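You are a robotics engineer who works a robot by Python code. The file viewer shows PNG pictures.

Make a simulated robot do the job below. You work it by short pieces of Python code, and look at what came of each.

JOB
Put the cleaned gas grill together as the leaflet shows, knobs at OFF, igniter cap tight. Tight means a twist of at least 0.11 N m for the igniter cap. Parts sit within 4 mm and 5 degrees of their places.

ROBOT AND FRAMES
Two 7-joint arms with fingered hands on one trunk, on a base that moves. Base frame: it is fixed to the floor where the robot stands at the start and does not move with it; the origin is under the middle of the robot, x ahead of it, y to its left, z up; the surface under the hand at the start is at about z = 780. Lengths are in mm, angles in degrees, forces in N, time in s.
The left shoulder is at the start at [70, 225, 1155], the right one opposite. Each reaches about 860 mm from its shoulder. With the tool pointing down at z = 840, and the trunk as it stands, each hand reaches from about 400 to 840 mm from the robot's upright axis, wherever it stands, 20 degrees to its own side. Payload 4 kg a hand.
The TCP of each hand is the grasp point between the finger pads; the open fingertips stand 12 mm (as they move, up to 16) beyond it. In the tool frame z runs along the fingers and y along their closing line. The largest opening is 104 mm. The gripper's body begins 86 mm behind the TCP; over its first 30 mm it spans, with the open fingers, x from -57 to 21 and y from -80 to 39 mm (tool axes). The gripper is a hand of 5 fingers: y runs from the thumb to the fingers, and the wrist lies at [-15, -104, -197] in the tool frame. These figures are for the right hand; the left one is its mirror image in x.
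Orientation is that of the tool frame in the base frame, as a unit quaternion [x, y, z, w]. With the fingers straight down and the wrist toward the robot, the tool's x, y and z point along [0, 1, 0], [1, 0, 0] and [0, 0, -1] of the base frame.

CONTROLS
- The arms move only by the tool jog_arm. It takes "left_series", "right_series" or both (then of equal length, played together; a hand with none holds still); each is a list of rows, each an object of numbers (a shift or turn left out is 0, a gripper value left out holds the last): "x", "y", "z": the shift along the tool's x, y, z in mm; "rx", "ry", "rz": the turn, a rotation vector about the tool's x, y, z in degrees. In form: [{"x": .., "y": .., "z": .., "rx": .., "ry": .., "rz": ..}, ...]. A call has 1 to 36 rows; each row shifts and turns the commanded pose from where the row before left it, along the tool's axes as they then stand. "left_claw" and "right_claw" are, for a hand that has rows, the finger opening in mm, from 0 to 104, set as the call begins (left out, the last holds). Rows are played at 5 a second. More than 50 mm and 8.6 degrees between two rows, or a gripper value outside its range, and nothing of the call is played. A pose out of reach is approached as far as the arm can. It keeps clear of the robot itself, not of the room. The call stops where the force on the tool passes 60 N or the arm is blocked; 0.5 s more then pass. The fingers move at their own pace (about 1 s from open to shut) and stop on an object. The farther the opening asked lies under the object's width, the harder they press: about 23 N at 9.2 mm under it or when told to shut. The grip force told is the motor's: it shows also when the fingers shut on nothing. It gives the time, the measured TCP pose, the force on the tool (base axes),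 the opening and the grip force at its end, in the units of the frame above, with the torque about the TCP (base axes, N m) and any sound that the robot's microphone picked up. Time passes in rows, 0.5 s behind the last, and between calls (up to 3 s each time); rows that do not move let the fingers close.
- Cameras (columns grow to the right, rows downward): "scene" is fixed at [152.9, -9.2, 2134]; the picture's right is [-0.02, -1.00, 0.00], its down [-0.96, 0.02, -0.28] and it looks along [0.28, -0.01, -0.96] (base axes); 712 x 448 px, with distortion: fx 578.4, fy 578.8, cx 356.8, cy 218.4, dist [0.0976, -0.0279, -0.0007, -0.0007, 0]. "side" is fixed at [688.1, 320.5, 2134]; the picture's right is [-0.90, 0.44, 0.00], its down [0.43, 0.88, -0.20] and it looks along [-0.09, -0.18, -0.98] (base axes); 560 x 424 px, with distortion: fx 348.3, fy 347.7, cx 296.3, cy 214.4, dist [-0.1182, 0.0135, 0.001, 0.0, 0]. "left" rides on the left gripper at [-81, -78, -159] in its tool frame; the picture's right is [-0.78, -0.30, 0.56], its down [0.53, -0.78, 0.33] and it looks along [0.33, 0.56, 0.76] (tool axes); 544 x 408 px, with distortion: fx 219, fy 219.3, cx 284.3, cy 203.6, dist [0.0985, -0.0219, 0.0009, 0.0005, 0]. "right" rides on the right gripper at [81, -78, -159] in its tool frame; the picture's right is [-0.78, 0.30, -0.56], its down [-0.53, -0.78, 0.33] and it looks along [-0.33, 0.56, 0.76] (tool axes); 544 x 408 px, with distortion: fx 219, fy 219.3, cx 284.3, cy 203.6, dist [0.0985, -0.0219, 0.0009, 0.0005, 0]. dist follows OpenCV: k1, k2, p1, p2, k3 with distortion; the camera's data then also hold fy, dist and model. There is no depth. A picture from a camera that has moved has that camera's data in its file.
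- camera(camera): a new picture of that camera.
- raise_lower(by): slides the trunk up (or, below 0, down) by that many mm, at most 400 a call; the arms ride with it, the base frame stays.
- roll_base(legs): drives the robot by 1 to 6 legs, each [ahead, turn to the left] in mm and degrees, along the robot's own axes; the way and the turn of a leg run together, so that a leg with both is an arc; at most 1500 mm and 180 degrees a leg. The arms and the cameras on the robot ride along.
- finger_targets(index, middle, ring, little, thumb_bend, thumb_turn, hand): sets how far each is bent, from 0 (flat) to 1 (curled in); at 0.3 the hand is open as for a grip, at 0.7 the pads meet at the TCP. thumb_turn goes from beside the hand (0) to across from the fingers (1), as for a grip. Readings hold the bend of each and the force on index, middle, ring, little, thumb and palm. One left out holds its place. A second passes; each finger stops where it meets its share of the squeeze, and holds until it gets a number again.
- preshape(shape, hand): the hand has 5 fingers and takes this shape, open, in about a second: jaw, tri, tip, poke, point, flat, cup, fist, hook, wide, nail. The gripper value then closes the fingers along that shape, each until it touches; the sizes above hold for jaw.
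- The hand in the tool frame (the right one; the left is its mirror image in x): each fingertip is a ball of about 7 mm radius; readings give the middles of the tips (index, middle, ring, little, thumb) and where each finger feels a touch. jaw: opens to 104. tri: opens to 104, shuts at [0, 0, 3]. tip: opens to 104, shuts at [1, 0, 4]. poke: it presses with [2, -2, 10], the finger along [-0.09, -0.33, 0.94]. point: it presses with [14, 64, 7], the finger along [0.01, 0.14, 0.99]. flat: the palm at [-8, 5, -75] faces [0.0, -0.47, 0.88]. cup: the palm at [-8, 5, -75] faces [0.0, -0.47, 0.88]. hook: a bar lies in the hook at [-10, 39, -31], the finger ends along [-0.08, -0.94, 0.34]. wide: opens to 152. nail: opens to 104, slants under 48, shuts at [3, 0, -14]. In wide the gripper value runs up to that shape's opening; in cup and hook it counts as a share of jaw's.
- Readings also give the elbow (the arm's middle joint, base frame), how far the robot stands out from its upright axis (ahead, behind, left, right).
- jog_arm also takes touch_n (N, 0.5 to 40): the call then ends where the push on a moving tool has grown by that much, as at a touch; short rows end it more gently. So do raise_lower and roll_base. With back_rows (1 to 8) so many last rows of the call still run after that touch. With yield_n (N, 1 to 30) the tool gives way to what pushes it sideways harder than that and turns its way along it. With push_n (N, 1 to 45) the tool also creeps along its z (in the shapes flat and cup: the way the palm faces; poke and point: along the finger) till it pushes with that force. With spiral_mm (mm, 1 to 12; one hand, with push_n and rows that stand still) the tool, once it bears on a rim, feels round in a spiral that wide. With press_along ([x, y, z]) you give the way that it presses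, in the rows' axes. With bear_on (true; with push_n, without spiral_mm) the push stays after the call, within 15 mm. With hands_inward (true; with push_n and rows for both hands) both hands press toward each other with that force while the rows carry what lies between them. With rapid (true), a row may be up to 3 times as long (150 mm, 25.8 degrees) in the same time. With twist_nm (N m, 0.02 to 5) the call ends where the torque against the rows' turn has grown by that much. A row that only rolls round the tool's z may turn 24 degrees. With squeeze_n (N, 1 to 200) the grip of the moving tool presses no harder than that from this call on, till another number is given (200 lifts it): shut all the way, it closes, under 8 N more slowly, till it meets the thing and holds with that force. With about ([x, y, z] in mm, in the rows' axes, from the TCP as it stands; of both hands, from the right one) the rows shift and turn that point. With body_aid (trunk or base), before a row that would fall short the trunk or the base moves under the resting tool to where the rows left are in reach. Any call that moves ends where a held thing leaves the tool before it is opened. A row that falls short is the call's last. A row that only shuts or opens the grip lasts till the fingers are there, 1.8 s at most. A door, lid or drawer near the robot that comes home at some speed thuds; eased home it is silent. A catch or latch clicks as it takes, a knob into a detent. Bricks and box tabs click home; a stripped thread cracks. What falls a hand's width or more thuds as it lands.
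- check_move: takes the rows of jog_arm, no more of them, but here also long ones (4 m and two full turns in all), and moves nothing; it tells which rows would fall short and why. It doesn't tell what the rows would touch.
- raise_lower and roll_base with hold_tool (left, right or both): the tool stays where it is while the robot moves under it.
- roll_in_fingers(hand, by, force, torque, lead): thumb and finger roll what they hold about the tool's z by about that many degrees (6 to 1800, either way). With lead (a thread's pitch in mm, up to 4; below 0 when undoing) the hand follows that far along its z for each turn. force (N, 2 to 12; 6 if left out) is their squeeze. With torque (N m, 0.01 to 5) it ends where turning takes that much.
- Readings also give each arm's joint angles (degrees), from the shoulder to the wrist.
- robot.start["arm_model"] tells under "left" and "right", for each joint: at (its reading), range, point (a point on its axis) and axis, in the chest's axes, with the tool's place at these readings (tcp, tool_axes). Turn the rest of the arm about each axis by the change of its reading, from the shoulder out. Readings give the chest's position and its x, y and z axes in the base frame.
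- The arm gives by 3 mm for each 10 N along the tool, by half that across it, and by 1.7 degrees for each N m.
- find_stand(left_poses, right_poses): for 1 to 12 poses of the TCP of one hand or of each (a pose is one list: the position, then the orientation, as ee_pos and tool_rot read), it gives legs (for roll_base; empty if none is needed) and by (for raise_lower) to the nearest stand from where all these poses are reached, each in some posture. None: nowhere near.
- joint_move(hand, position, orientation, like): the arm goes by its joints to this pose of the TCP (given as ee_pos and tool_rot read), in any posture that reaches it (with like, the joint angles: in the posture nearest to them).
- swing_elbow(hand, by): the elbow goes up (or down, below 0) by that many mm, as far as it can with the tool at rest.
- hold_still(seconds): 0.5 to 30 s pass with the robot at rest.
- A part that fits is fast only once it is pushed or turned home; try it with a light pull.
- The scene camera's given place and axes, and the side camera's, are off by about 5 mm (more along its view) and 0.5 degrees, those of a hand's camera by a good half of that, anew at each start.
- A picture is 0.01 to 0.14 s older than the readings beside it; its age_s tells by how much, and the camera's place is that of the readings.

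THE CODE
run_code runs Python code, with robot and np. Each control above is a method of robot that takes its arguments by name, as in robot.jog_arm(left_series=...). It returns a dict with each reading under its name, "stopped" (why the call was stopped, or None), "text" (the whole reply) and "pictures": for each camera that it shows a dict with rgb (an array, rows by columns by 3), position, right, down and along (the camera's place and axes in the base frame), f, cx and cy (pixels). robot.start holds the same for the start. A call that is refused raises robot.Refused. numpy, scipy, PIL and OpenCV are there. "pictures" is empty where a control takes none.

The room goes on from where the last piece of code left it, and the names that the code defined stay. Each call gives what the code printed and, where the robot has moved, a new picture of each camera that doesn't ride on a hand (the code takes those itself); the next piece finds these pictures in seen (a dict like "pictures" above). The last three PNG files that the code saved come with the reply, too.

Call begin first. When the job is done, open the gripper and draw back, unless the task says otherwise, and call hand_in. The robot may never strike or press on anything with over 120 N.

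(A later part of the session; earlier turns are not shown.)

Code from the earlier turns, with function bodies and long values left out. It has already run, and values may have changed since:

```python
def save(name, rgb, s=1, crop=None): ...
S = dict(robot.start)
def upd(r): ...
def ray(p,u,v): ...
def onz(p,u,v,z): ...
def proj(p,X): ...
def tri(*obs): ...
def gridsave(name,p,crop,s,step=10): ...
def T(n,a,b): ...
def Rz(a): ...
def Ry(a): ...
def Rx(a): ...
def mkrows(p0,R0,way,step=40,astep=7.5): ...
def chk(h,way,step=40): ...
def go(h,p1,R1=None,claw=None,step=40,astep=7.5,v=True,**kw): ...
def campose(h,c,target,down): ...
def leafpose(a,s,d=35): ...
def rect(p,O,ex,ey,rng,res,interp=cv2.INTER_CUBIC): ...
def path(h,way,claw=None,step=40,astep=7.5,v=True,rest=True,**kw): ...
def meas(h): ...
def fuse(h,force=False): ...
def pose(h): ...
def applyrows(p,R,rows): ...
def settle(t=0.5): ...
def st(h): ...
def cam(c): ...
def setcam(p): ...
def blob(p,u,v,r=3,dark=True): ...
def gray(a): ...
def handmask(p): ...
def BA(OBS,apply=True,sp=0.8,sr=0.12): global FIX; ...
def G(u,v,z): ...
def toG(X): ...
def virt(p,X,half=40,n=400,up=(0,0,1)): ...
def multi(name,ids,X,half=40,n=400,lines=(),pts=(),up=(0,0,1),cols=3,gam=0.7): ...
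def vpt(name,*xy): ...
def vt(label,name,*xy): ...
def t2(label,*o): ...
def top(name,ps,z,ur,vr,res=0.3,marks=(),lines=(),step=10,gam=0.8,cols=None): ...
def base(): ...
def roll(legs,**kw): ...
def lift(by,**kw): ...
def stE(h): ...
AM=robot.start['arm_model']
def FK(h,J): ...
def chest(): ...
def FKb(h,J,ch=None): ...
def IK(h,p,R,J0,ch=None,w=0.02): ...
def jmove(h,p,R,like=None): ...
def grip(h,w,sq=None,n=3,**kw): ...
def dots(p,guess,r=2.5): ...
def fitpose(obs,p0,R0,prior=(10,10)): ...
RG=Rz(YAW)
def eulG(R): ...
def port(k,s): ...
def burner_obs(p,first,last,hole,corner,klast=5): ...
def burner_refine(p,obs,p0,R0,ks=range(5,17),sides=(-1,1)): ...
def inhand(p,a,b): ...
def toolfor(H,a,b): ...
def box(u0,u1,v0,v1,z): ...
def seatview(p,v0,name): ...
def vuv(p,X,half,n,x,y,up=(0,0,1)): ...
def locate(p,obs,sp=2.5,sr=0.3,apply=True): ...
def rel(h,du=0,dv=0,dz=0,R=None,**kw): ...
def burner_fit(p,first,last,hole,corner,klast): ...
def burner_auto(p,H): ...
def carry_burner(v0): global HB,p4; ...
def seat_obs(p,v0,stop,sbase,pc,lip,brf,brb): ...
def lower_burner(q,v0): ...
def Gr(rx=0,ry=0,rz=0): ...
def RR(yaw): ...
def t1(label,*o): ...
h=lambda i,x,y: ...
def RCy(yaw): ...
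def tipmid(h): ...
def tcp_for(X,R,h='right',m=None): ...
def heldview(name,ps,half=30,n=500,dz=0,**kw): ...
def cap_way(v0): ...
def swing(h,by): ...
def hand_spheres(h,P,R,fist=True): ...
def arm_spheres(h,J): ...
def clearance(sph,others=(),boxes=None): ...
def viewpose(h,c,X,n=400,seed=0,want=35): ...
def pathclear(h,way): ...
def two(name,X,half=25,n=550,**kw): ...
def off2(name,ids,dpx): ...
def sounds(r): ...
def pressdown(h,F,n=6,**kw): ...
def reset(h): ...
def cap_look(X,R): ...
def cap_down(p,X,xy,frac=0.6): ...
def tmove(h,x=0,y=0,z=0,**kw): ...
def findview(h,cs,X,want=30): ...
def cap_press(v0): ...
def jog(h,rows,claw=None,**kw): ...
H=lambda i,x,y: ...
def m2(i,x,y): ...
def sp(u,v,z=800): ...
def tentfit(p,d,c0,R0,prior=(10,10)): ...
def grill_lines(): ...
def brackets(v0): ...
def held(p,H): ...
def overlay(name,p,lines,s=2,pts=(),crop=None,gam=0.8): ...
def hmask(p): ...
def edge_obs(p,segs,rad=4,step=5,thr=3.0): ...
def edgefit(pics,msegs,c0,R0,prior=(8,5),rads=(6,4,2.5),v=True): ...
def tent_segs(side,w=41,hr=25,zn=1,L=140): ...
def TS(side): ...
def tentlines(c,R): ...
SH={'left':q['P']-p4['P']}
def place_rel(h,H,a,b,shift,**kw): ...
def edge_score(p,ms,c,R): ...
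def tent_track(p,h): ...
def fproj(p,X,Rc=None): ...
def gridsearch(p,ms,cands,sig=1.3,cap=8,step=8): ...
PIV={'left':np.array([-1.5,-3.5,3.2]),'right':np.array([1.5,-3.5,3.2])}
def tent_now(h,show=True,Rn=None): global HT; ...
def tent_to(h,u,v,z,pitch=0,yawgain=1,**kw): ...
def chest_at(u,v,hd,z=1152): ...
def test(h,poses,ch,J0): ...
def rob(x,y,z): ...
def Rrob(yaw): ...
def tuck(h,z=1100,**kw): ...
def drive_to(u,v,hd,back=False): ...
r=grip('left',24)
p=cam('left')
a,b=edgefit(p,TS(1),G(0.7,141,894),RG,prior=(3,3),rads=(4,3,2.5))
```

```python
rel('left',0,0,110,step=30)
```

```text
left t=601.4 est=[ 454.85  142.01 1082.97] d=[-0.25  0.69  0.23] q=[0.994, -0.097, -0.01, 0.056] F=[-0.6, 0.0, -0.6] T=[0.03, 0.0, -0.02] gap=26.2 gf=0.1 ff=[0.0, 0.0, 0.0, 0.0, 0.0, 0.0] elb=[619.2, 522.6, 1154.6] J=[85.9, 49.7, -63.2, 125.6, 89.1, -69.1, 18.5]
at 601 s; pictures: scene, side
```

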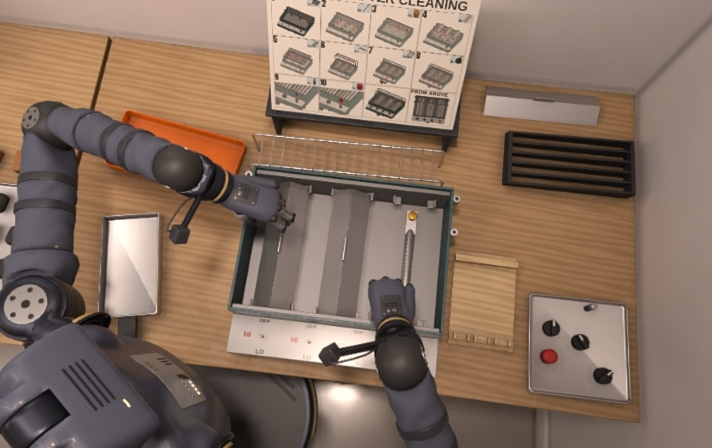

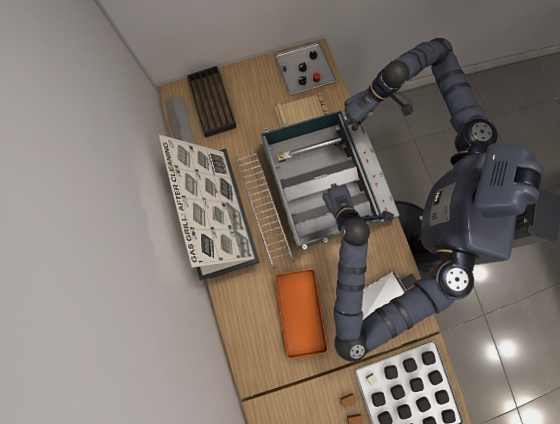

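```python
print(AM['right']['range']); st('right')
J0=S['right_joint angles']
for s in [(-370,-200,30),(-370,-250,35),(-370,-300,40),(-360,-250,50),(-370,-150,20)]:
    print(s); test('right',[(G(471,-443,819),RR(0)),(G(471,-443,900),RR(0)),(G(250,-400,1020),RR(45)),(G(0,-140,1020),RR(90)),(G(0,-140,932),RR(90))],chest_at(*s,1100),J0)
```

```text
[[-66.0, 170.0], [-23.0, 147.0], [-147.0, 147.0], [2.0, 144.0], [-164.0, 164.0], [-115.0, 115.0], [-172.0, 172.0]]
right t=601.4 est=[ 289.88  -58.04 1100.22] d=[ 0.02 -0.26  0.08] q=[0.691, 0.723, -0.001, 0.0] F=[0.8, 0.4, 0.1] T=[-0.02, -0.04, 0.0] gap=0.0 gf=8.0 ff=[0.0, 0.0, 0.1, 0.0, 0.0, 0.0] elb=[-76.7, -160.7, 1154.7] J=[84.2, 62.5, -54.8, 123.2, 93.8, -81.1, 17.0]
(-370, -200, 30)
    [ 471. -443.  819.] err 0.0 [ 65.  66. -67.  58.  66. -51.  26.] elb [  70. -547. 1045.]
    [ 471. -443.  900.] err 0.0 [ 74.  68. -65.  61.  66. -61.  24.] elb [  71. -551. 1070.]
    [ 250. -400. 1020.] err 0.0 [ 82.  97. -62. 105. 100. -72.  -5.] elb [ -50. -656. 1112.]
    [   0. -140. 1020.] err 0.0 [ 83.  61. -53. 138.  99. -78.  19.] elb [  93. -517. 1091.]
    [   0. -140.  932.] err 0.0 [ 71.  66. -61. 143.  84. -67.  16.] elb [  77. -541. 1059.]
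(-370, -250, 35)
    [ 471. -443.  819.] err 0.0 [ 63.  72. -68.  65.  63. -52.  36.] elb [  84. -582. 1052.]
    [ 471. -443.  900.] err 0.0 [ 72.  73. -65.  68.  64. -63.  32.] elb [  84. -586. 1073.]
    [ 250. -400. 1020.] err 0.0 [ 83. 100. -63. 110.  97. -72.   2.] elb [ -27. -685. 1114.]
    [   0. -140. 1020.] err 0.0 [ 84.  58. -55. 136.  94. -79.  25.] elb [ 127. -506. 1093.]
    [   0. -140.  932.] err 0.0 [ 71.  61. -62. 141.  79. -70.  24.] elb [ 115. -529. 1053.]
(-370, -300, 40)
    [ 471. -443.  819.] err 0.0 [ 62.  76. -69.  71.  61. -53.  44.] elb [ 100. -611. 1060.]
    [ 471. -443.  900.] err 0.0 [ 70.  77. -65.  73.  62. -64.  39.] elb [  99. -615. 1078.]
    [ 250. -400. 1020.] err 0.0 [ 84. 102. -63. 114.  94. -72.   9.] elb [  -1. -710. 1115.]
    [   0. -140. 1020.] err 0.0 [ 85.  55. -57. 134.  90. -80.  30.] elb [ 152. -494. 1093.]
    [   0. -140.  932.] err 0.0 [ 72.  58. -63. 139.  75. -72.  29.] elb [ 142. -516. 1049.]
(-360, -250, 50)
    [ 471. -443.  819.] err 0.0 [ 65.  98. -86.  76.  74. -40.  41.] elb [  94. -571. 1113.]
    [ 471. -443.  900.] err 0.0 [ 72. 101. -77.  78.  74. -54.  35.] elb [  83. -582. 1118.]
    [ 250. -400. 1020.] err 0.0 [ 97. 125. -71. 115. 100. -78.  -4.] elb [ -37. -654. 1085.]
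    [   0. -140. 1020.] err 14.4 [ 82.  80. -47. 143. 105. -79.  26.] elb [ 152. -490. 1103.]
    [   0. -140.  932.] err 33.2 [ 74.  85. -64. 143.  94. -64.  17.] elb [ 139. -514. 1095.]
(-370, -150, 20)
    [ 471. -443.  819.] err 0.0 [ 72.  50. -68.  42.  69. -50.  13.] elb [  58. -492. 1038.]
    [ 471. -443.  900.] err 0.0 [ 80.  52. -68.  45.  68. -60.  13.] elb [  60. -499. 1071.]
    [ 250. -400. 1020.] err 0.0 [ 79.  84. -57.  97.  99. -76. -11.] elb [ -64. -625. 1100.]
    [   0. -140. 1020.] err 0.0 [ 82.  57. -53. 135. 103. -78.   9.] elb [  45. -524. 1085.]
    [   0. -140.  932.] err 0.0 [ 70.  61. -61. 139.  89. -68.   6.] elb [  25. -545. 1051.]
at 601 s; pictures: none, as the robot has not moved
```

```python
for s in [(-380,-170,22),(-385,-130,15),(-385,-200,25)]:
    print(s); test('right',[(G(471,-443,819),RR(0)),(G(471,-443,900),RR(0)),(G(312,-507,815),RR(0)),(G(312,-507,900),RR(0)),(G(200,-380,1020),RR(0)),(G(100,-200,1020),RR(45)),(G(0,-140,1020),RR(90)),(G(0,-140,932),RR(90)),(G(0,0,950),RR(90)),(G(0,140,950),RR(90)),(G(0,140,1020),RR(90))],chest_at(*s,1160),J0)
base()
```

```text
(-380, -170, 22)
    [ 471. -443.  819.] err 0.0 [ 67.  47. -69.  34.  71. -43.  11.] elb [  62. -479. 1075.]
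    [ 471. -443.  900.] err 0.0 [ 74.  52. -68.  43.  68. -53.  15.] elb [  59. -502. 1107.]
    [ 312. -507.  815.] err 0.0 [ 53.  82. -75.  87.  60. -38.  43.] elb [ -59. -633. 1127.]
    [ 312. -507.  900.] err 0.0 [ 63.  87. -73.  92.  67. -49.  37.] elb [ -74. -643. 1148.]
    [ 200. -380. 1020.] err 0.0 [ 75.  88. -63. 124.  65. -80.  59.] elb [ -79. -646. 1161.]
    [ 100. -200. 1020.] err 0.0 [ 75.  69. -60. 135.  73. -77.  42.] elb [   5. -582. 1134.]
    [   0. -140. 1020.] err 0.0 [ 74.  59. -59. 137.  92. -71.   9.] elb [  39. -539. 1120.]
    [   0. -140.  932.] err 0.0 [ 63.  61. -67. 137.  77. -61.   6.] elb [  22. -552. 1088.]
    [  0.   0. 950.] err 0.0 [ 71.  32. -72. 121.  69. -69.  18.] elb [  85. -398. 1073.]
    [ -0. 140. 950.] err 0.0 [ 76.   9. -77.  96.  67. -66.  17.] elb [  79. -263. 1087.]
    [  -0.  140. 1020.] err 0.0 [ 84.   8. -73.  95.  75. -71.  17.] elb [  84. -255. 1132.]
(-385, -130, 15)
    [ 471. -443.  819.] err 9.8 [ 74.  29. -66.   7.  79. -39. -11.] elb [  56. -394. 1085.]
    [ 471. -443.  900.] err 0.7 [ 82.  31. -69.  10.  78. -49.  -9.] elb [  61. -402. 1126.]
    [ 312. -507.  815.] err 0.0 [ 55.  72. -69.  77.  65. -41.  29.] elb [ -81. -600. 1096.]
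    [ 312. -507.  900.] err 0.0 [ 63.  76. -67.  82.  69. -51.  26.] elb [ -89. -610. 1123.]
    [ 200. -380. 1020.] err 0.0 [ 74.  80. -62. 118.  65. -79.  52.] elb [-106. -622. 1149.]
    [ 100. -200. 1020.] err 0.0 [ 75.  65. -60. 131.  75. -75.  34.] elb [ -38. -573. 1130.]
    [   0. -140. 1020.] err 0.0 [ 74.  57. -59. 133.  96. -72.  -0.] elb [  -6. -537. 1115.]
    [   0. -140.  932.] err 0.0 [ 63.  59. -67. 134.  83. -62.  -4.] elb [ -25. -549. 1084.]
    [  0.   0. 950.] err 0.0 [ 71.  31. -72. 120.  73. -68.  11.] elb [  51. -404. 1073.]
    [ -0. 140. 950.] err 0.0 [ 76.   7. -77.  96.  70. -66.  12.] elb [  57. -266. 1086.]
    [  -0.  140. 1020.] err 0.0 [ 84.   6. -73.  96.  77. -70.  13.] elb [  62. -259. 1131.]
(-385, -200, 25)
    [ 471. -443.  819.] err 0.0 [ 66.  50. -69.  39.  68. -44.  18.] elb [  65. -505. 1075.]
    [ 471. -443.  900.] err 0.0 [ 73.  55. -68.  47.  66. -54.  20.] elb [  63. -524. 1107.]
    [ 312. -507.  815.] err 0.0 [ 54.  84. -76.  90.  57. -38.  50.] elb [ -48. -651. 1133.]
    [ 312. -507.  900.] err 0.0 [ 64.  89. -74.  95.  64. -49.  42.] elb [ -64. -662. 1154.]
    [ 200. -380. 1020.] err 0.0 [ 75.  88. -63. 126.  64. -83.  63.] elb [ -58. -659. 1161.]
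    [ 100. -200. 1020.] err 0.0 [ 75.  67. -60. 135.  71. -80.  46.] elb [  28. -583. 1132.]
    [   0. -140. 1020.] err 0.0 [ 75.  57. -60. 135.  89. -72.  12.] elb [  59. -536. 1120.]
    [   0. -140.  932.] err 0.0 [ 63.  59. -68. 136.  74. -62.  10.] elb [  43. -551. 1084.]
    [  0.   0. 950.] err 0.0 [ 72.  31. -72. 118.  68. -69.  19.] elb [  92. -396. 1074.]
    [ -0. 140. 950.] err 0.0 [ 77.   8. -77.  91.  67. -66.  17.] elb [  77. -264. 1090.]
    [  -0.  140. 1020.] err 0.0 [ 85.   7. -73.  91.  74. -70.  17.] elb [  81. -257. 1135.]
base G [-394.87  323.92] heading G -34.27 out [502.0, 270.0, 539.0, 586.0] chest [89.1, 377.8, 1161.2]
at 601 s; pictures: none, as the robot has not moved
```

```python
print(chk('left',[(rob(430,330,1100),Rrob(-30))]))
go('left',rob(430,330,1100),Rrob(-30)); stE('left')
print(chk('right',[(rob(490,-30,1100),Rrob(45))]))
go('right',rob(490,-30,1100),Rrob(45)); stE('right')
for h in ('left','right'):
    X,Y,hd=S['robot x, y, heading']; print(Rz(-hd).apply(np.array(S[h+'_elbow'])-[X,Y,0]))
r=roll([[-130,0]])
```

```text
every row is in reach
left fingertips at the last pose, as now bent (base frame): [[630.0, 314.0, 1096.0], [646.0, 319.0, 1096.0], [654.0, 348.0, 1155.0], [664.0, 353.0, 1162.0], [626.0, 353.0, 1097.0]]
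left t=606.0 est=[ 632.54  333.27 1100.4 ] d=[-0.14 -0.37  0.3 ] q=[0.988, 0.154, -0.001, -0.001] F=[-0.3, -0.2, 0.3] T=[0.01, 0.0, 0.0] gap=26.2 gf=0.1 ff=[0.0, 0.0, 0.1, 0.0, 0.2, 0.1] elb=[545.7, 713.1, 1166.2] J=[79.9, 84.8, -52.1, 119.7, 99.2, -77.7, 6.9]
   elbow G [   7.78  718.24 1166.2 ] out [502.0, 270.0, 621.0, 585.0]
every row is in reach
right fingertips at the last pose, as now bent (base frame): [[439.0, 29.0, 1097.0], [434.0, 18.0, 1158.0], [432.0, 2.0, 1165.0], [431.0, -10.0, 1170.0], [431.0, 25.0, 1098.0]]
right t=608.2 est=[ 434.36   27.3  1100.89] d=[-1.56  0.9   1.41] q=[0.691, 0.723, -0.001, 0.0] F=[-0.9, 0.5, 0.0] T=[0.02, -0.01, 0.0] gap=0.0 gf=7.9 ff=[0.1, 0.0, 0.1, 0.0, 0.0, 0.0] elb=[100.1, -146.8, 1159.2] J=[88.7, 31.2, -61.4, 109.6, 78.3, -85.5, 31.4]
   elbow G [-314.92 -194.91 1159.2 ] out [552.0, 270.0, 621.0, 456.0]
[ 117.65  547.01 1160.4 ]
[ 358.22 -383.74 1159.2 ]
base G [-508.93  394.05] heading G -33.97 out [553.0, 270.0, 621.0, 455.0] chest [-7.5, 464.4, 1155.2]
at 610 s; pictures: scene, side
```

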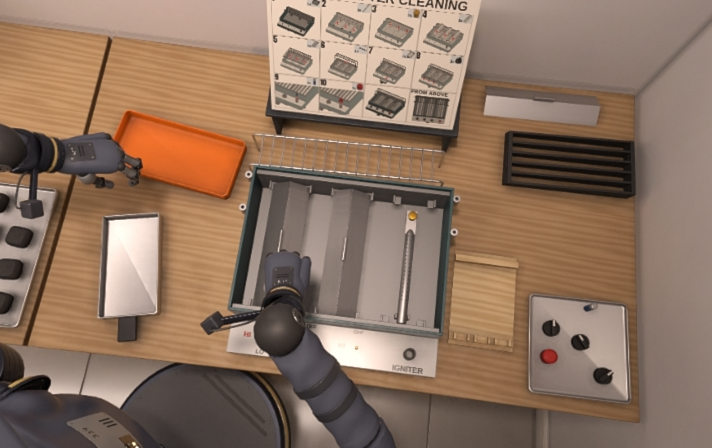

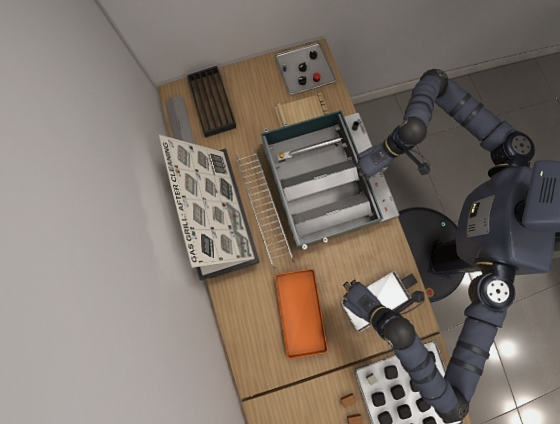

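```python
legs=drive_to(-520,-226,22,back=True); print(legs)
r=roll(legs)
```

```text
base G [-508.93  394.05] heading G -33.97 out [553.0, 270.0, 621.0, 455.0] chest [-7.5, 464.4, 1155.2]
[[0, np.float64(122.94734991006283)], [np.float64(-620.1531528518138), 0], [0, np.float64(-66.9773499100628)]]
base G [-494.19 -224.22] heading G 24.33 out [552.0, 270.0, 621.0, 455.0] chest [-81.0, -151.4, 1156.2]
at 625 s; pictures: scene, side
```

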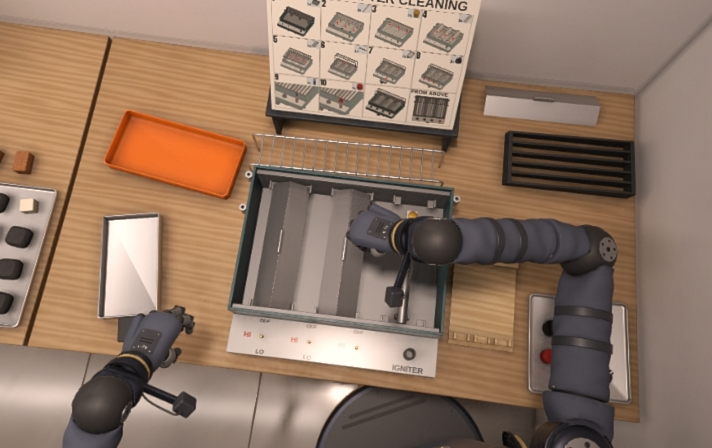

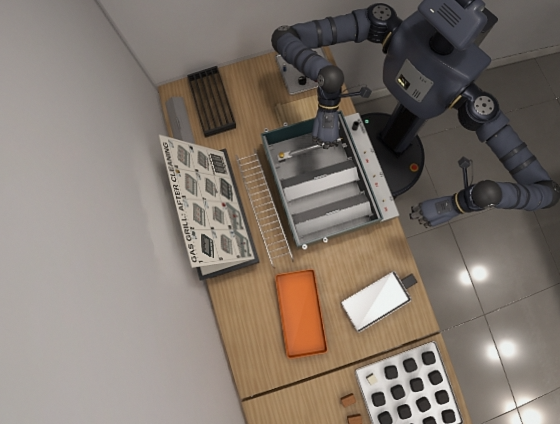

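```python
scD=cam('scene'); sdD=cam('side'); print(scD['id'],sdD['id'])
r=roll([[124,-2]])
upd(robot.preshape(shape='tri',hand='right')); grip('right',22,200); stE('right')
J0=S['right_joint angles']
way=[(G(200,-250,1040),RR(30)),(G(330,-370,960),RR(0)),(G(430,-443,930),RR(0))]
test('right',way,None,J0); print(chk('right',way))
print(pathclear('right',way))
```

```text
138 139
base G [-379.82 -175.48] heading G 22.03 out [552.0, 270.0, 621.0, 455.0] chest [39.7, -118.0, 1155.4]
right t=632.6 est=[ 522.1  -23.6 1101.5] d=[-0.4 -0.1  0.3] q=[0.267, 0.964, -0.002, 0.001] F=[-0.3, -0.1, -0.2] T=[-0.04, -0.02, -0.01] gap=22.2 gf=0.0 ff=[0.1, 0.1, 0.1, 0.0, 0.0, 0.0] elb=[486.2, -395.9, 1156.6] J=[88.7, 31.2, -61.3, 109.6, 78.3, -85.5, 31.4]
   tips [[9.3, 18.6, 3.8], [-9.2, 18.1, 4.0], [-25.2, -6.3, -56.1], [-36.3, -8.4, -63.2], [-0.5, -19.3, 2.9]]
   elbow G [ 101.85 -388.36 1156.6 ] out [552.0, 270.0, 621.0, 455.0]
    [ 200. -250. 1040.] err 0.0 [ 79.  70. -61. 119.  72. -79.  40.] elb [   6. -589. 1140.]
    [ 330. -370.  960.] err 0.0 [ 72.  71. -67.  97.  58. -71.  50.] elb [  -2. -594. 1125.]
    [ 430. -443.  930.] err 0.0 [ 72.  62. -66.  64.  64. -60.  26.] elb [  31. -556. 1112.]
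every row is in reach
right fingertips at the last pose, as now bent (base frame): [[822.0, -490.0, 926.0], [820.0, -507.0, 926.0], [793.0, -520.0, 986.0], [790.0, -532.0, 992.0], [784.0, -493.0, 927.0]]
47.000000000000114
at 633 s; pictures: scene, side
```

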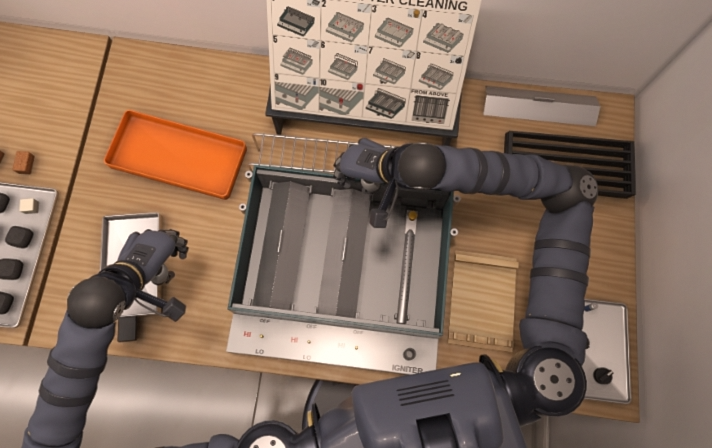

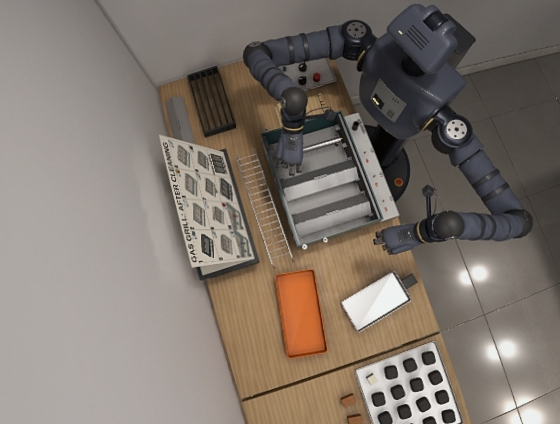

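```python
go('right',G(170,-170,1060),RR(35)); stE('right')
swing('right',-45)
go('right',G(250,-280,1020),RR(15)); stE('right')
```

```text
right t=634.8 est=[ 583.05 -189.71 1061.59] d=[-0.45 -0.39  0.91] q=[0.523, 0.852, 0.001, 0.001] F=[-0.8, -0.2, -0.3] T=[0.0, -0.02, -0.02] gap=22.2 gf=0.0 ff=[0.0, 0.0, 0.0, 0.0, 0.1, 0.1] elb=[417.6, -526.1, 1136.8] J=[82.0, 56.4, -60.1, 119.7, 69.9, -87.2, 46.1]
   elbow G [  51.87 -526.78 1136.8 ] out [569.0, 270.0, 621.0, 566.0]
right t=636.3 est=[ 583.05 -189.71 1061.59] d=[-0.05 -0.29  0.61] q=[0.523, 0.852, 0.001, 0.001] F=[0.8, 0.1, -0.1] T=[0.01, -0.02, 0.0] gap=22.2 gf=0.1 ff=[0.0, 0.0, 0.0, 0.1, 0.1, 0.0] elb=[429.5, -505.7, 1092.1] J=[69.1, 50.2, -43.2, 119.6, 64.4, -96.9, 42.0]
   elbow G [  60.84 -504.93 1092.1 ] out [570.0, 270.0, 621.0, 549.0]
right t=638.2 est=[ 648.59 -309.11 1019.84] d=[ 0.61 -0.09 -0.14] q=[0.663, 0.749, 0.001, -0.003] F=[-0.4, 0.0, -0.1] T=[-0.01, 0.02, 0.02] gap=22.2 gf=0.1 ff=[0.0, 0.0, 0.1, 0.0, 0.0, 0.1] elb=[379.4, -559.0, 1084.7] J=[59.9, 62.7, -40.4, 111.8, 58.2, -89.4, 43.6]
   elbow G [  18.58 -564.64 1084.7 ] out [601.0, 270.0, 621.0, 591.0]
at 638 s; pictures: scene, side
```

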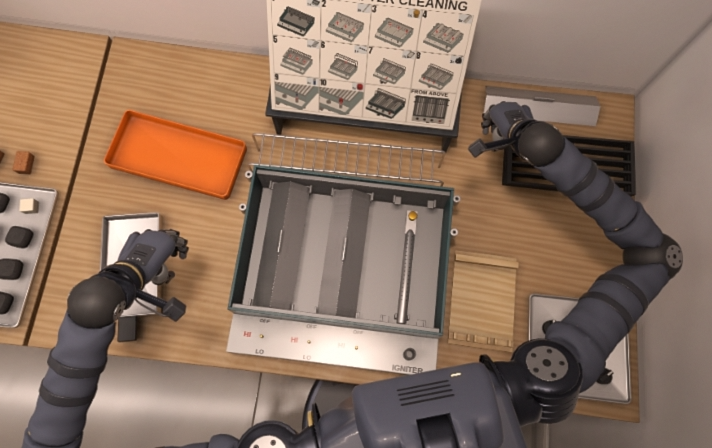

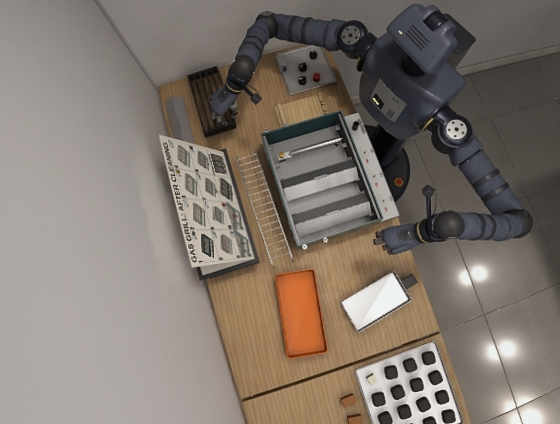

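```python
g1=cam('right')
go('right',G(340,-380,950),RR(5)); stE('right'); g2=cam('right')
go('right',G(430,-443,900),RR(0)); stE('right'); g3=cam('right')
print(g1['id'],g2['id'],g3['id'])
save('a.png',g2['rgb'],2); save('b.png',g3['rgb'],2)
```

```text
right t=640.1 est=[ 722.35 -419.68  950.25] d=[-0.85  0.78  0.25] q=[0.726, 0.687, -0.001, 0.001] F=[-0.1, -0.5, -0.5] T=[-0.03, -0.03, 0.0] gap=22.2 gf=0.1 ff=[0.1, 0.0, 0.0, 0.0, 0.0, 0.1] elb=[354.0, -575.3, 1075.1] J=[51.1, 66.6, -40.1, 93.6, 54.1, -73.6, 36.7]
   elbow G [  -4.33 -584.28 1075.1 ] out [642.0, 270.0, 621.0, 594.0]
right t=641.9 est=[ 804.38 -494.73  897.81] d=[ 0.82  0.63 -2.51] q=[0.754, 0.657, 0.001, 0.0] F=[-0.7, 0.2, 0.3] T=[-0.03, 0.01, -0.02] gap=22.2 gf=0.1 ff=[0.0, 0.1, 0.0, 0.1, 0.0, 0.0] elb=[392.1, -537.0, 1061.3] J=[56.8, 56.6, -42.7, 62.1, 53.2, -62.4, 21.0]
   elbow G [  28.12 -541.09 1061.3 ] out [702.0, 270.0, 621.0, 622.0]
140 141 142
at 642 s; pictures: scene, side, a.png, b.png
```

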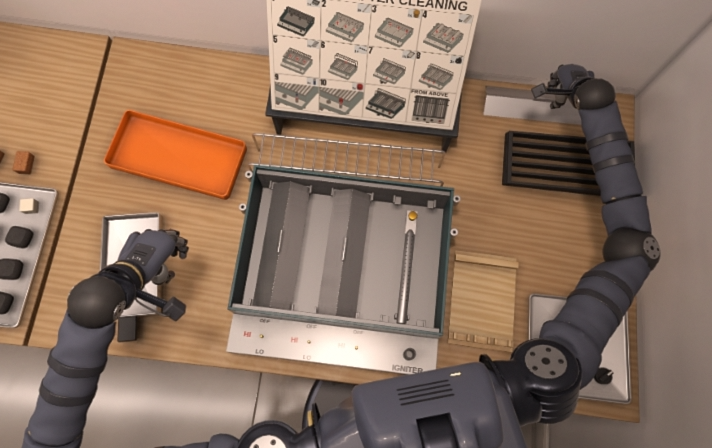

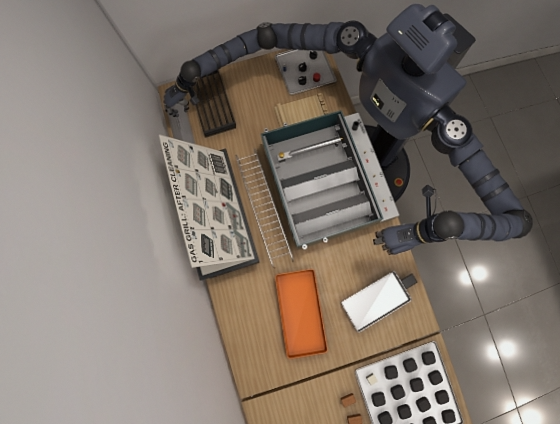

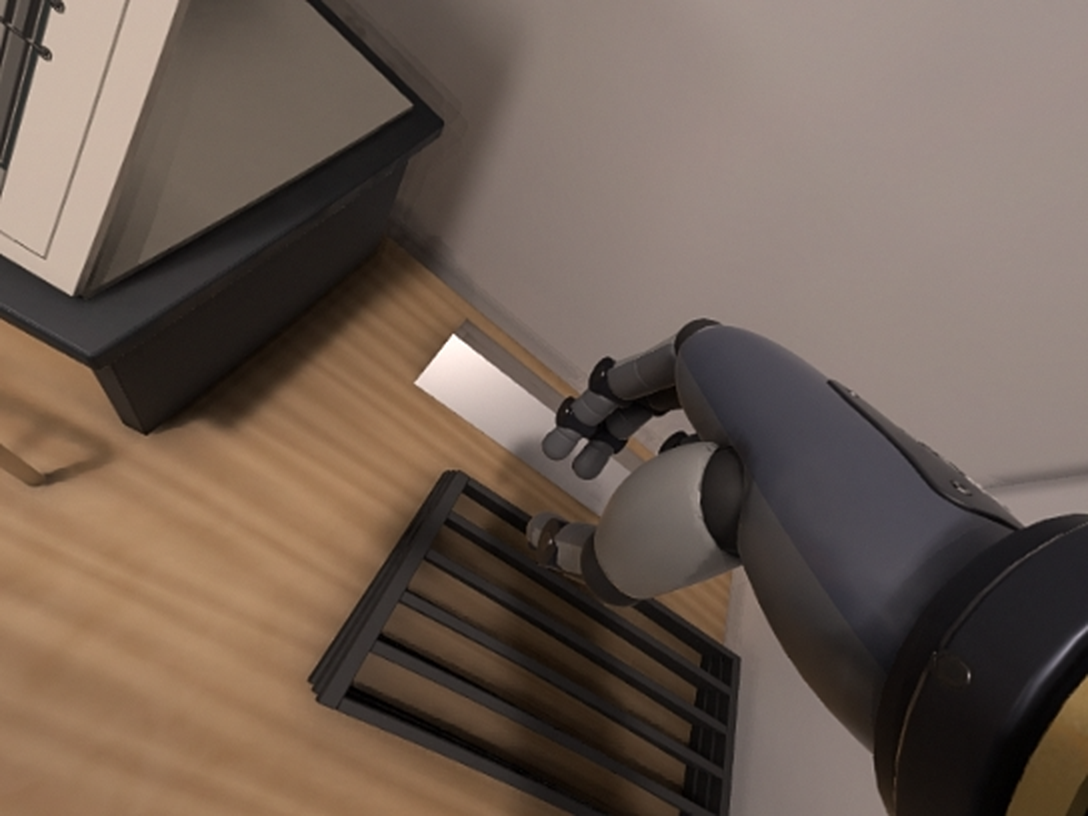

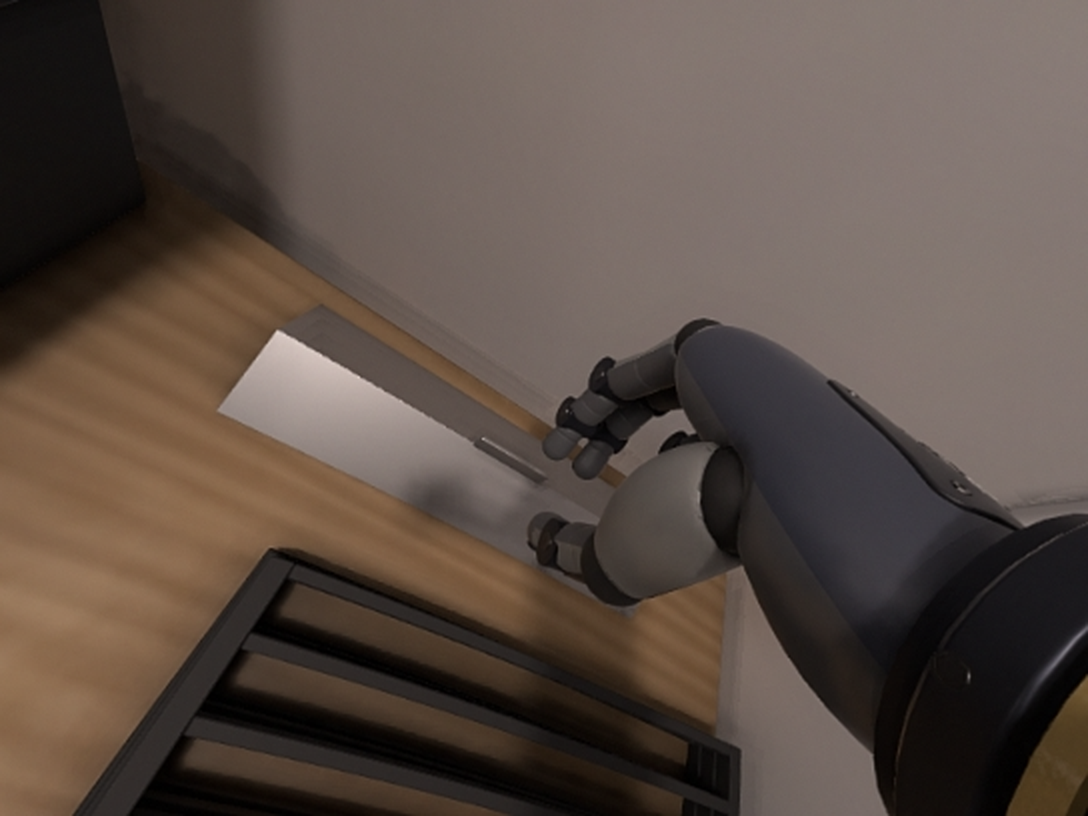

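```python
SH['right']=np.zeros(3)
X=[onz(g3,*m2(0,*q),z) for q,z in (((219,410),782),((277,331),809),((322,305),782),((635,614),782))]; print([toG(x).round(1) for x in X])
R0=RG*Rz(-90)
cands=[(G(471+du,-443+dv,780.5),R0*Rz(a)) for du in np.arange(-12,13,2) for dv in np.arange(-12,13,2) for a in np.arange(-5,5.1,1)]
s=gridsearch(g3,TS(-1),cands); c,R=cands[int(np.argmax(s))]
a,b=edgefit(g3,TS(-1),c,R,prior=(3,1),rads=(4,3,2.5))
overlay('a.png',g3,tentlines(a,b))
```

```text
[array([ 430.2, -303.8,  782. ]), array([ 470.1, -303.5,  809. ]), array([ 512.7, -304. ,  782. ]), array([ 433.9, -590.3,  782. ])]
fit [ 471.36 -443.15  781.9 ] [  0.77   0.44 -89.68] n 118 med 0.07 sd [0.35 0.22 0.89 0.5  0.34 0.19] {0: (54, 0.0), 1: (9, 0.1), 2: (2, -0.8), 3: (22, 0.0), 5: (22, 0.0), 6: (9, 0.2)}
at 642 s; pictures: a.png
```

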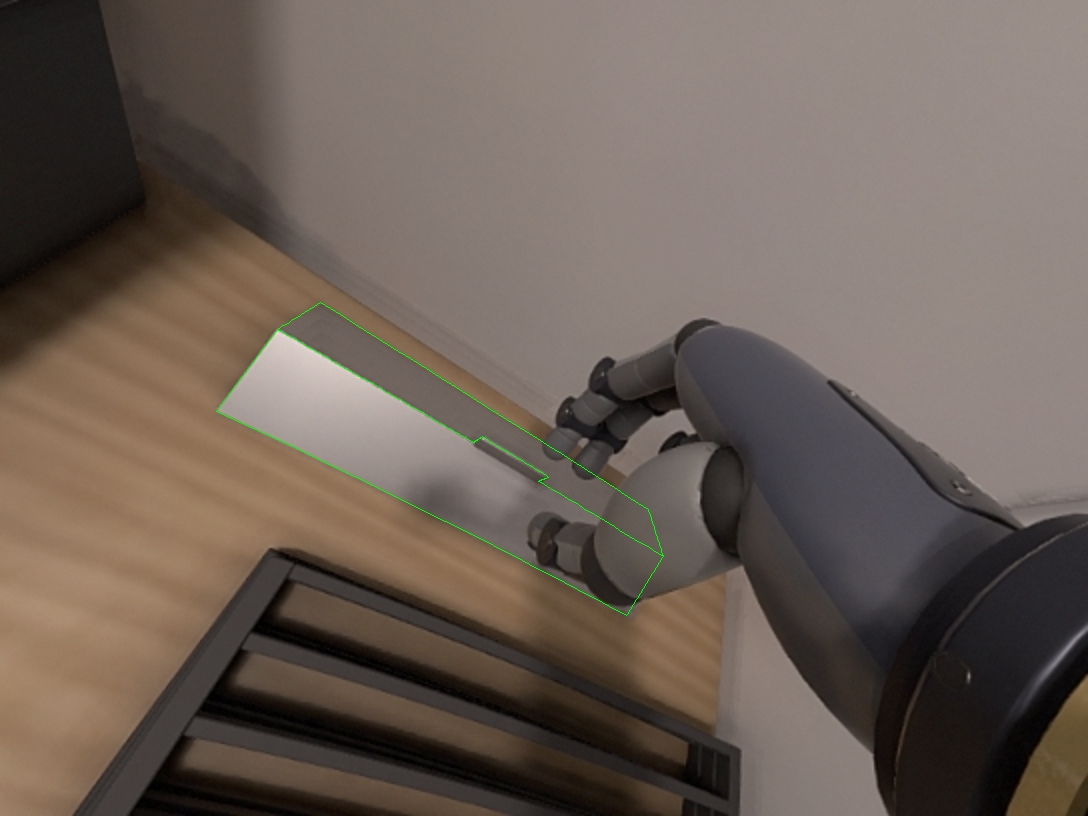

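```python
go('right',G(472.5,-443,848),RR(0.3),step=20); stE('right'); p=cam('right')
a,b=edgefit(p,TS(-1),a,b,prior=(3,1),rads=(4,3,2.5))
overlay('a.png',p,tentlines(a,b))
```

```text
right t=643.6 est=[ 846.33 -501.05  847.84] d=[ 0.87  0.15 -0.24] q=[0.754, 0.657, 0.001, 0.0] F=[-0.3, 0.7, -0.4] T=[-0.03, 0.03, 0.02] gap=22.2 gf=0.0 ff=[0.0, 0.0, 0.0, 0.0, 0.1, 0.0] elb=[430.6, -483.1, 1052.3] J=[62.4, 45.2, -43.2, 37.8, 52.8, -53.2, 8.5]
   elbow G [  58.82 -482.4  1052.3 ] out [741.0, 270.0, 621.0, 639.0]
fit [ 469.61 -442.6   782.29] [  0.51  -0.35 -89.83] n 134 med 0.07 sd [0.12 0.18 0.28 0.21 0.24 0.07] {0: (56, -0.0), 1: (9, 0.0), 2: (9, -0.1), 3: (21, -0.0), 4: (8, 0.1), 5: (22, -0.0), 6: (9, -0.0)}
at 644 s; pictures: scene, side, a.png
```

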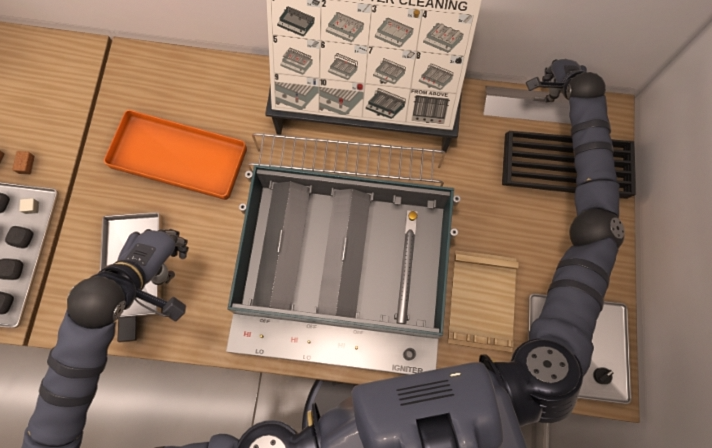

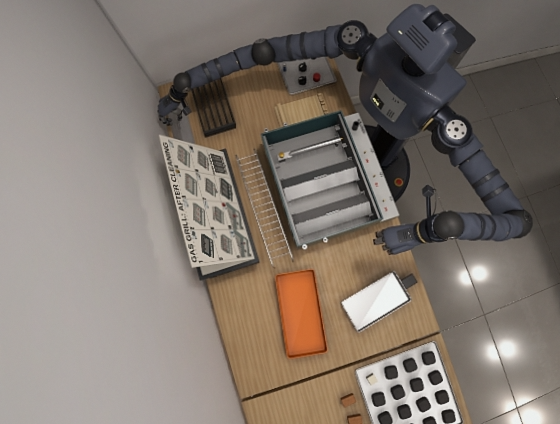

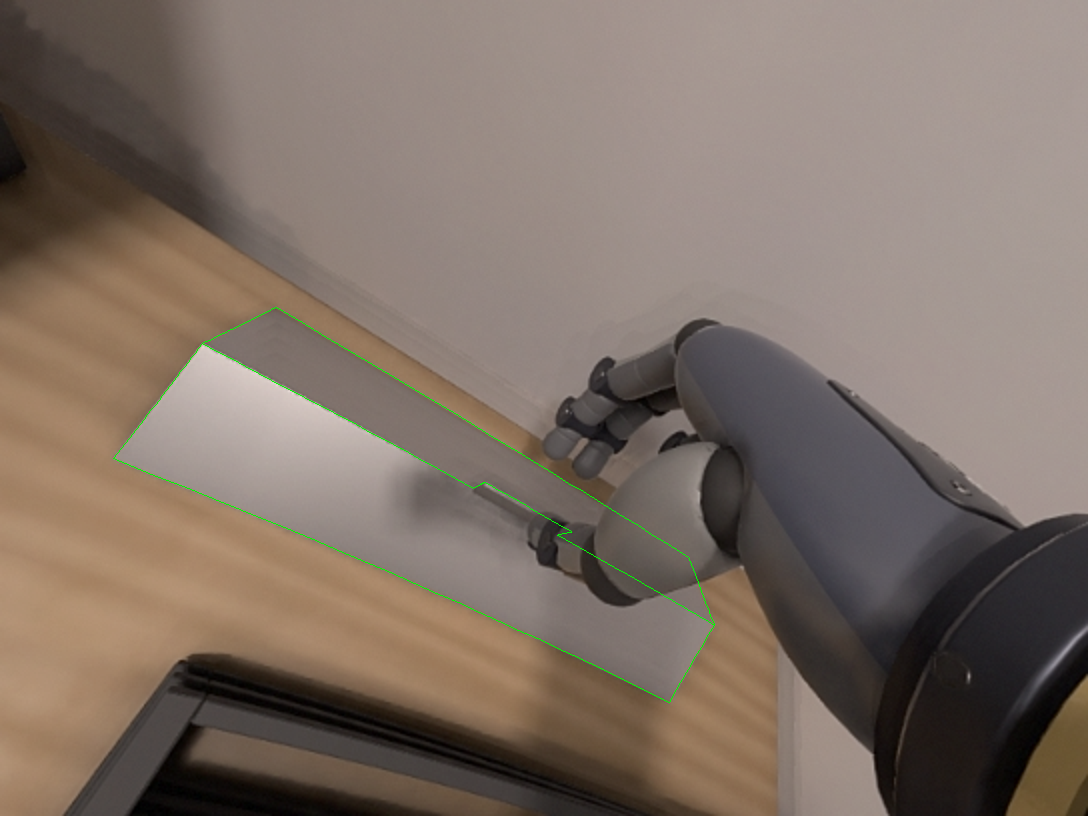

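```python
g=toG(a)
go('right',G(g[0]+1.7,g[1],g[2]+38.2),RR(0.2),step=6,touch_n=5); p=cam('right')
a,b=edgefit(p,TS(-1),a,b,prior=(3,1),rads=(4,3,2.5)); print(p['R'].inv().apply(a+b.apply([0,0,35])-p['P']))
overlay('a.png',p,tentlines(a,b))
```

```text
right t=645.6 est=[ 845.28 -500.95  820.37] d=[ 1.32 -0.75 -0.27] q=[0.754, 0.657, 0.001, 0.0] F=[-0.1, 0.4, 0.8] T=[0.01, 0.04, 0.0] gap=22.2 gf=0.2 ff=[0.0, 0.0, 0.0, 0.1, 0.1, 0.1] elb=[429.5, -475.0, 1044.4] J=[60.6, 43.7, -42.8, 35.2, 53.0, -50.0, 7.5]
fit [ 470.17 -443.19  781.08] [  0.69  -0.48 -89.93] n 134 med 0.08 sd [0.11 0.17 0.23 0.18 0.21 0.07] {0: (56, -0.0), 1: (9, 0.0), 2: (9, -0.1), 3: (22, -0.0), 4: (8, 0.1), 5: (22, -0.0), 6: (8, -0.0)}
[-0.02 -2.24  4.29]
at 646 s; pictures: scene, side, a.png
```

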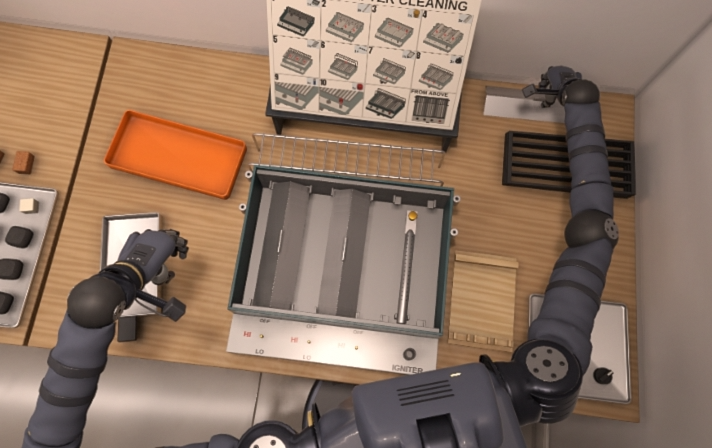

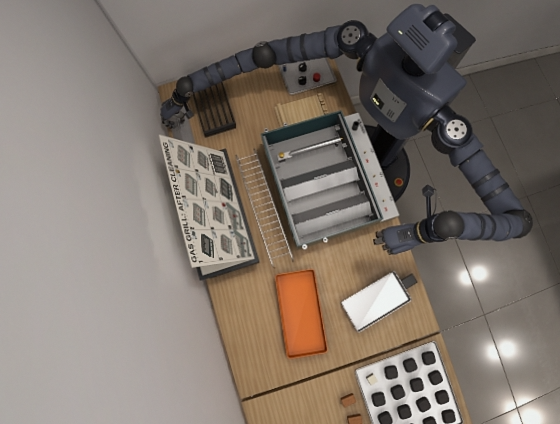

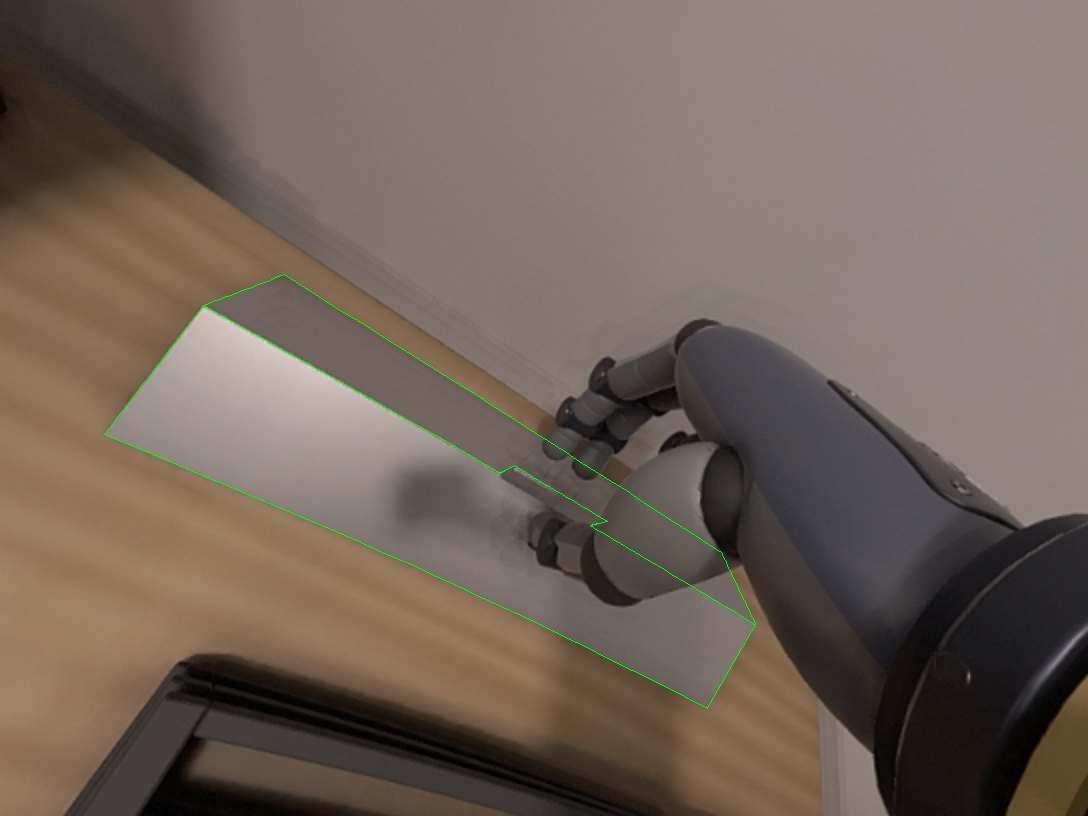

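```python
rel('right',-0.6,0,-1.4,v=False)
r=grip('right',0,200,n=5)
rel('right',0,0,25,step=5)
PIV['right']=np.array([0,-1.5,3.])
tent_now('right')
```

```text
right t=650.0 est=[ 845.3  -500.86  819.16] d=[ 0.6  -0.14 -0.36] q=[0.754, 0.657, 0.001, 0.0] F=[0.5, 0.6, 0.5] T=[0.02, -0.02, 0.0] gap=0.0 gf=22.9 ff=[8.4, 11.3, 0.1, 0.0, 19.6, 0.0] elb=[431.8, -474.6, 1045.9] J=[60.3, 43.8, -42.8, 35.4, 52.9, -49.9, 7.6]
   tips [[7.3, 3.9, 3.1], [-8.5, 3.8, 4.0], [-25.0, -3.8, -65.4], [-37.8, -6.2, -71.0], [0.4, -7.8, 2.8]]
right t=652.0 est=[ 845.39 -501.12  844.59] d=[ 0.31 -0.88  1.51] q=[0.754, 0.657, 0.001, 0.0] F=[0.2, -0.9, -3.1] T=[0.0, -0.02, 0.01] gap=0.0 gf=22.9 ff=[7.6, 11.4, 0.0, 0.0, 19.1, 0.0] elb=[431.4, -483.5, 1053.5] J=[61.4, 45.5, -42.4, 39.0, 52.4, -53.4, 9.0]
fit [ 469.49 -442.36  807.48] [ -1.51   0.46 -92.22] n 130 med 0.04 sd [0.12 0.17 0.22 0.18 0.22 0.06] {0: (56, 0.0), 1: (9, -0.0), 2: (9, -0.0), 3: (21, -0.0), 4: (10, 0.0), 5: (19, 0.0), 6: (6, 0.0)}
   pivot [ 0.34 -1.73  2.13] {'RF': [433.3, -300.9, 810.7], 'LF': [516.5, -304.1, 808.5], 'LB': [505.7, -583.9, 806.2], 'RB': [422.5, -580.7, 808.4], 'MB': [464.8, -582.5, 834.3]}
at 652 s; pictures: scene, side, a.png
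```

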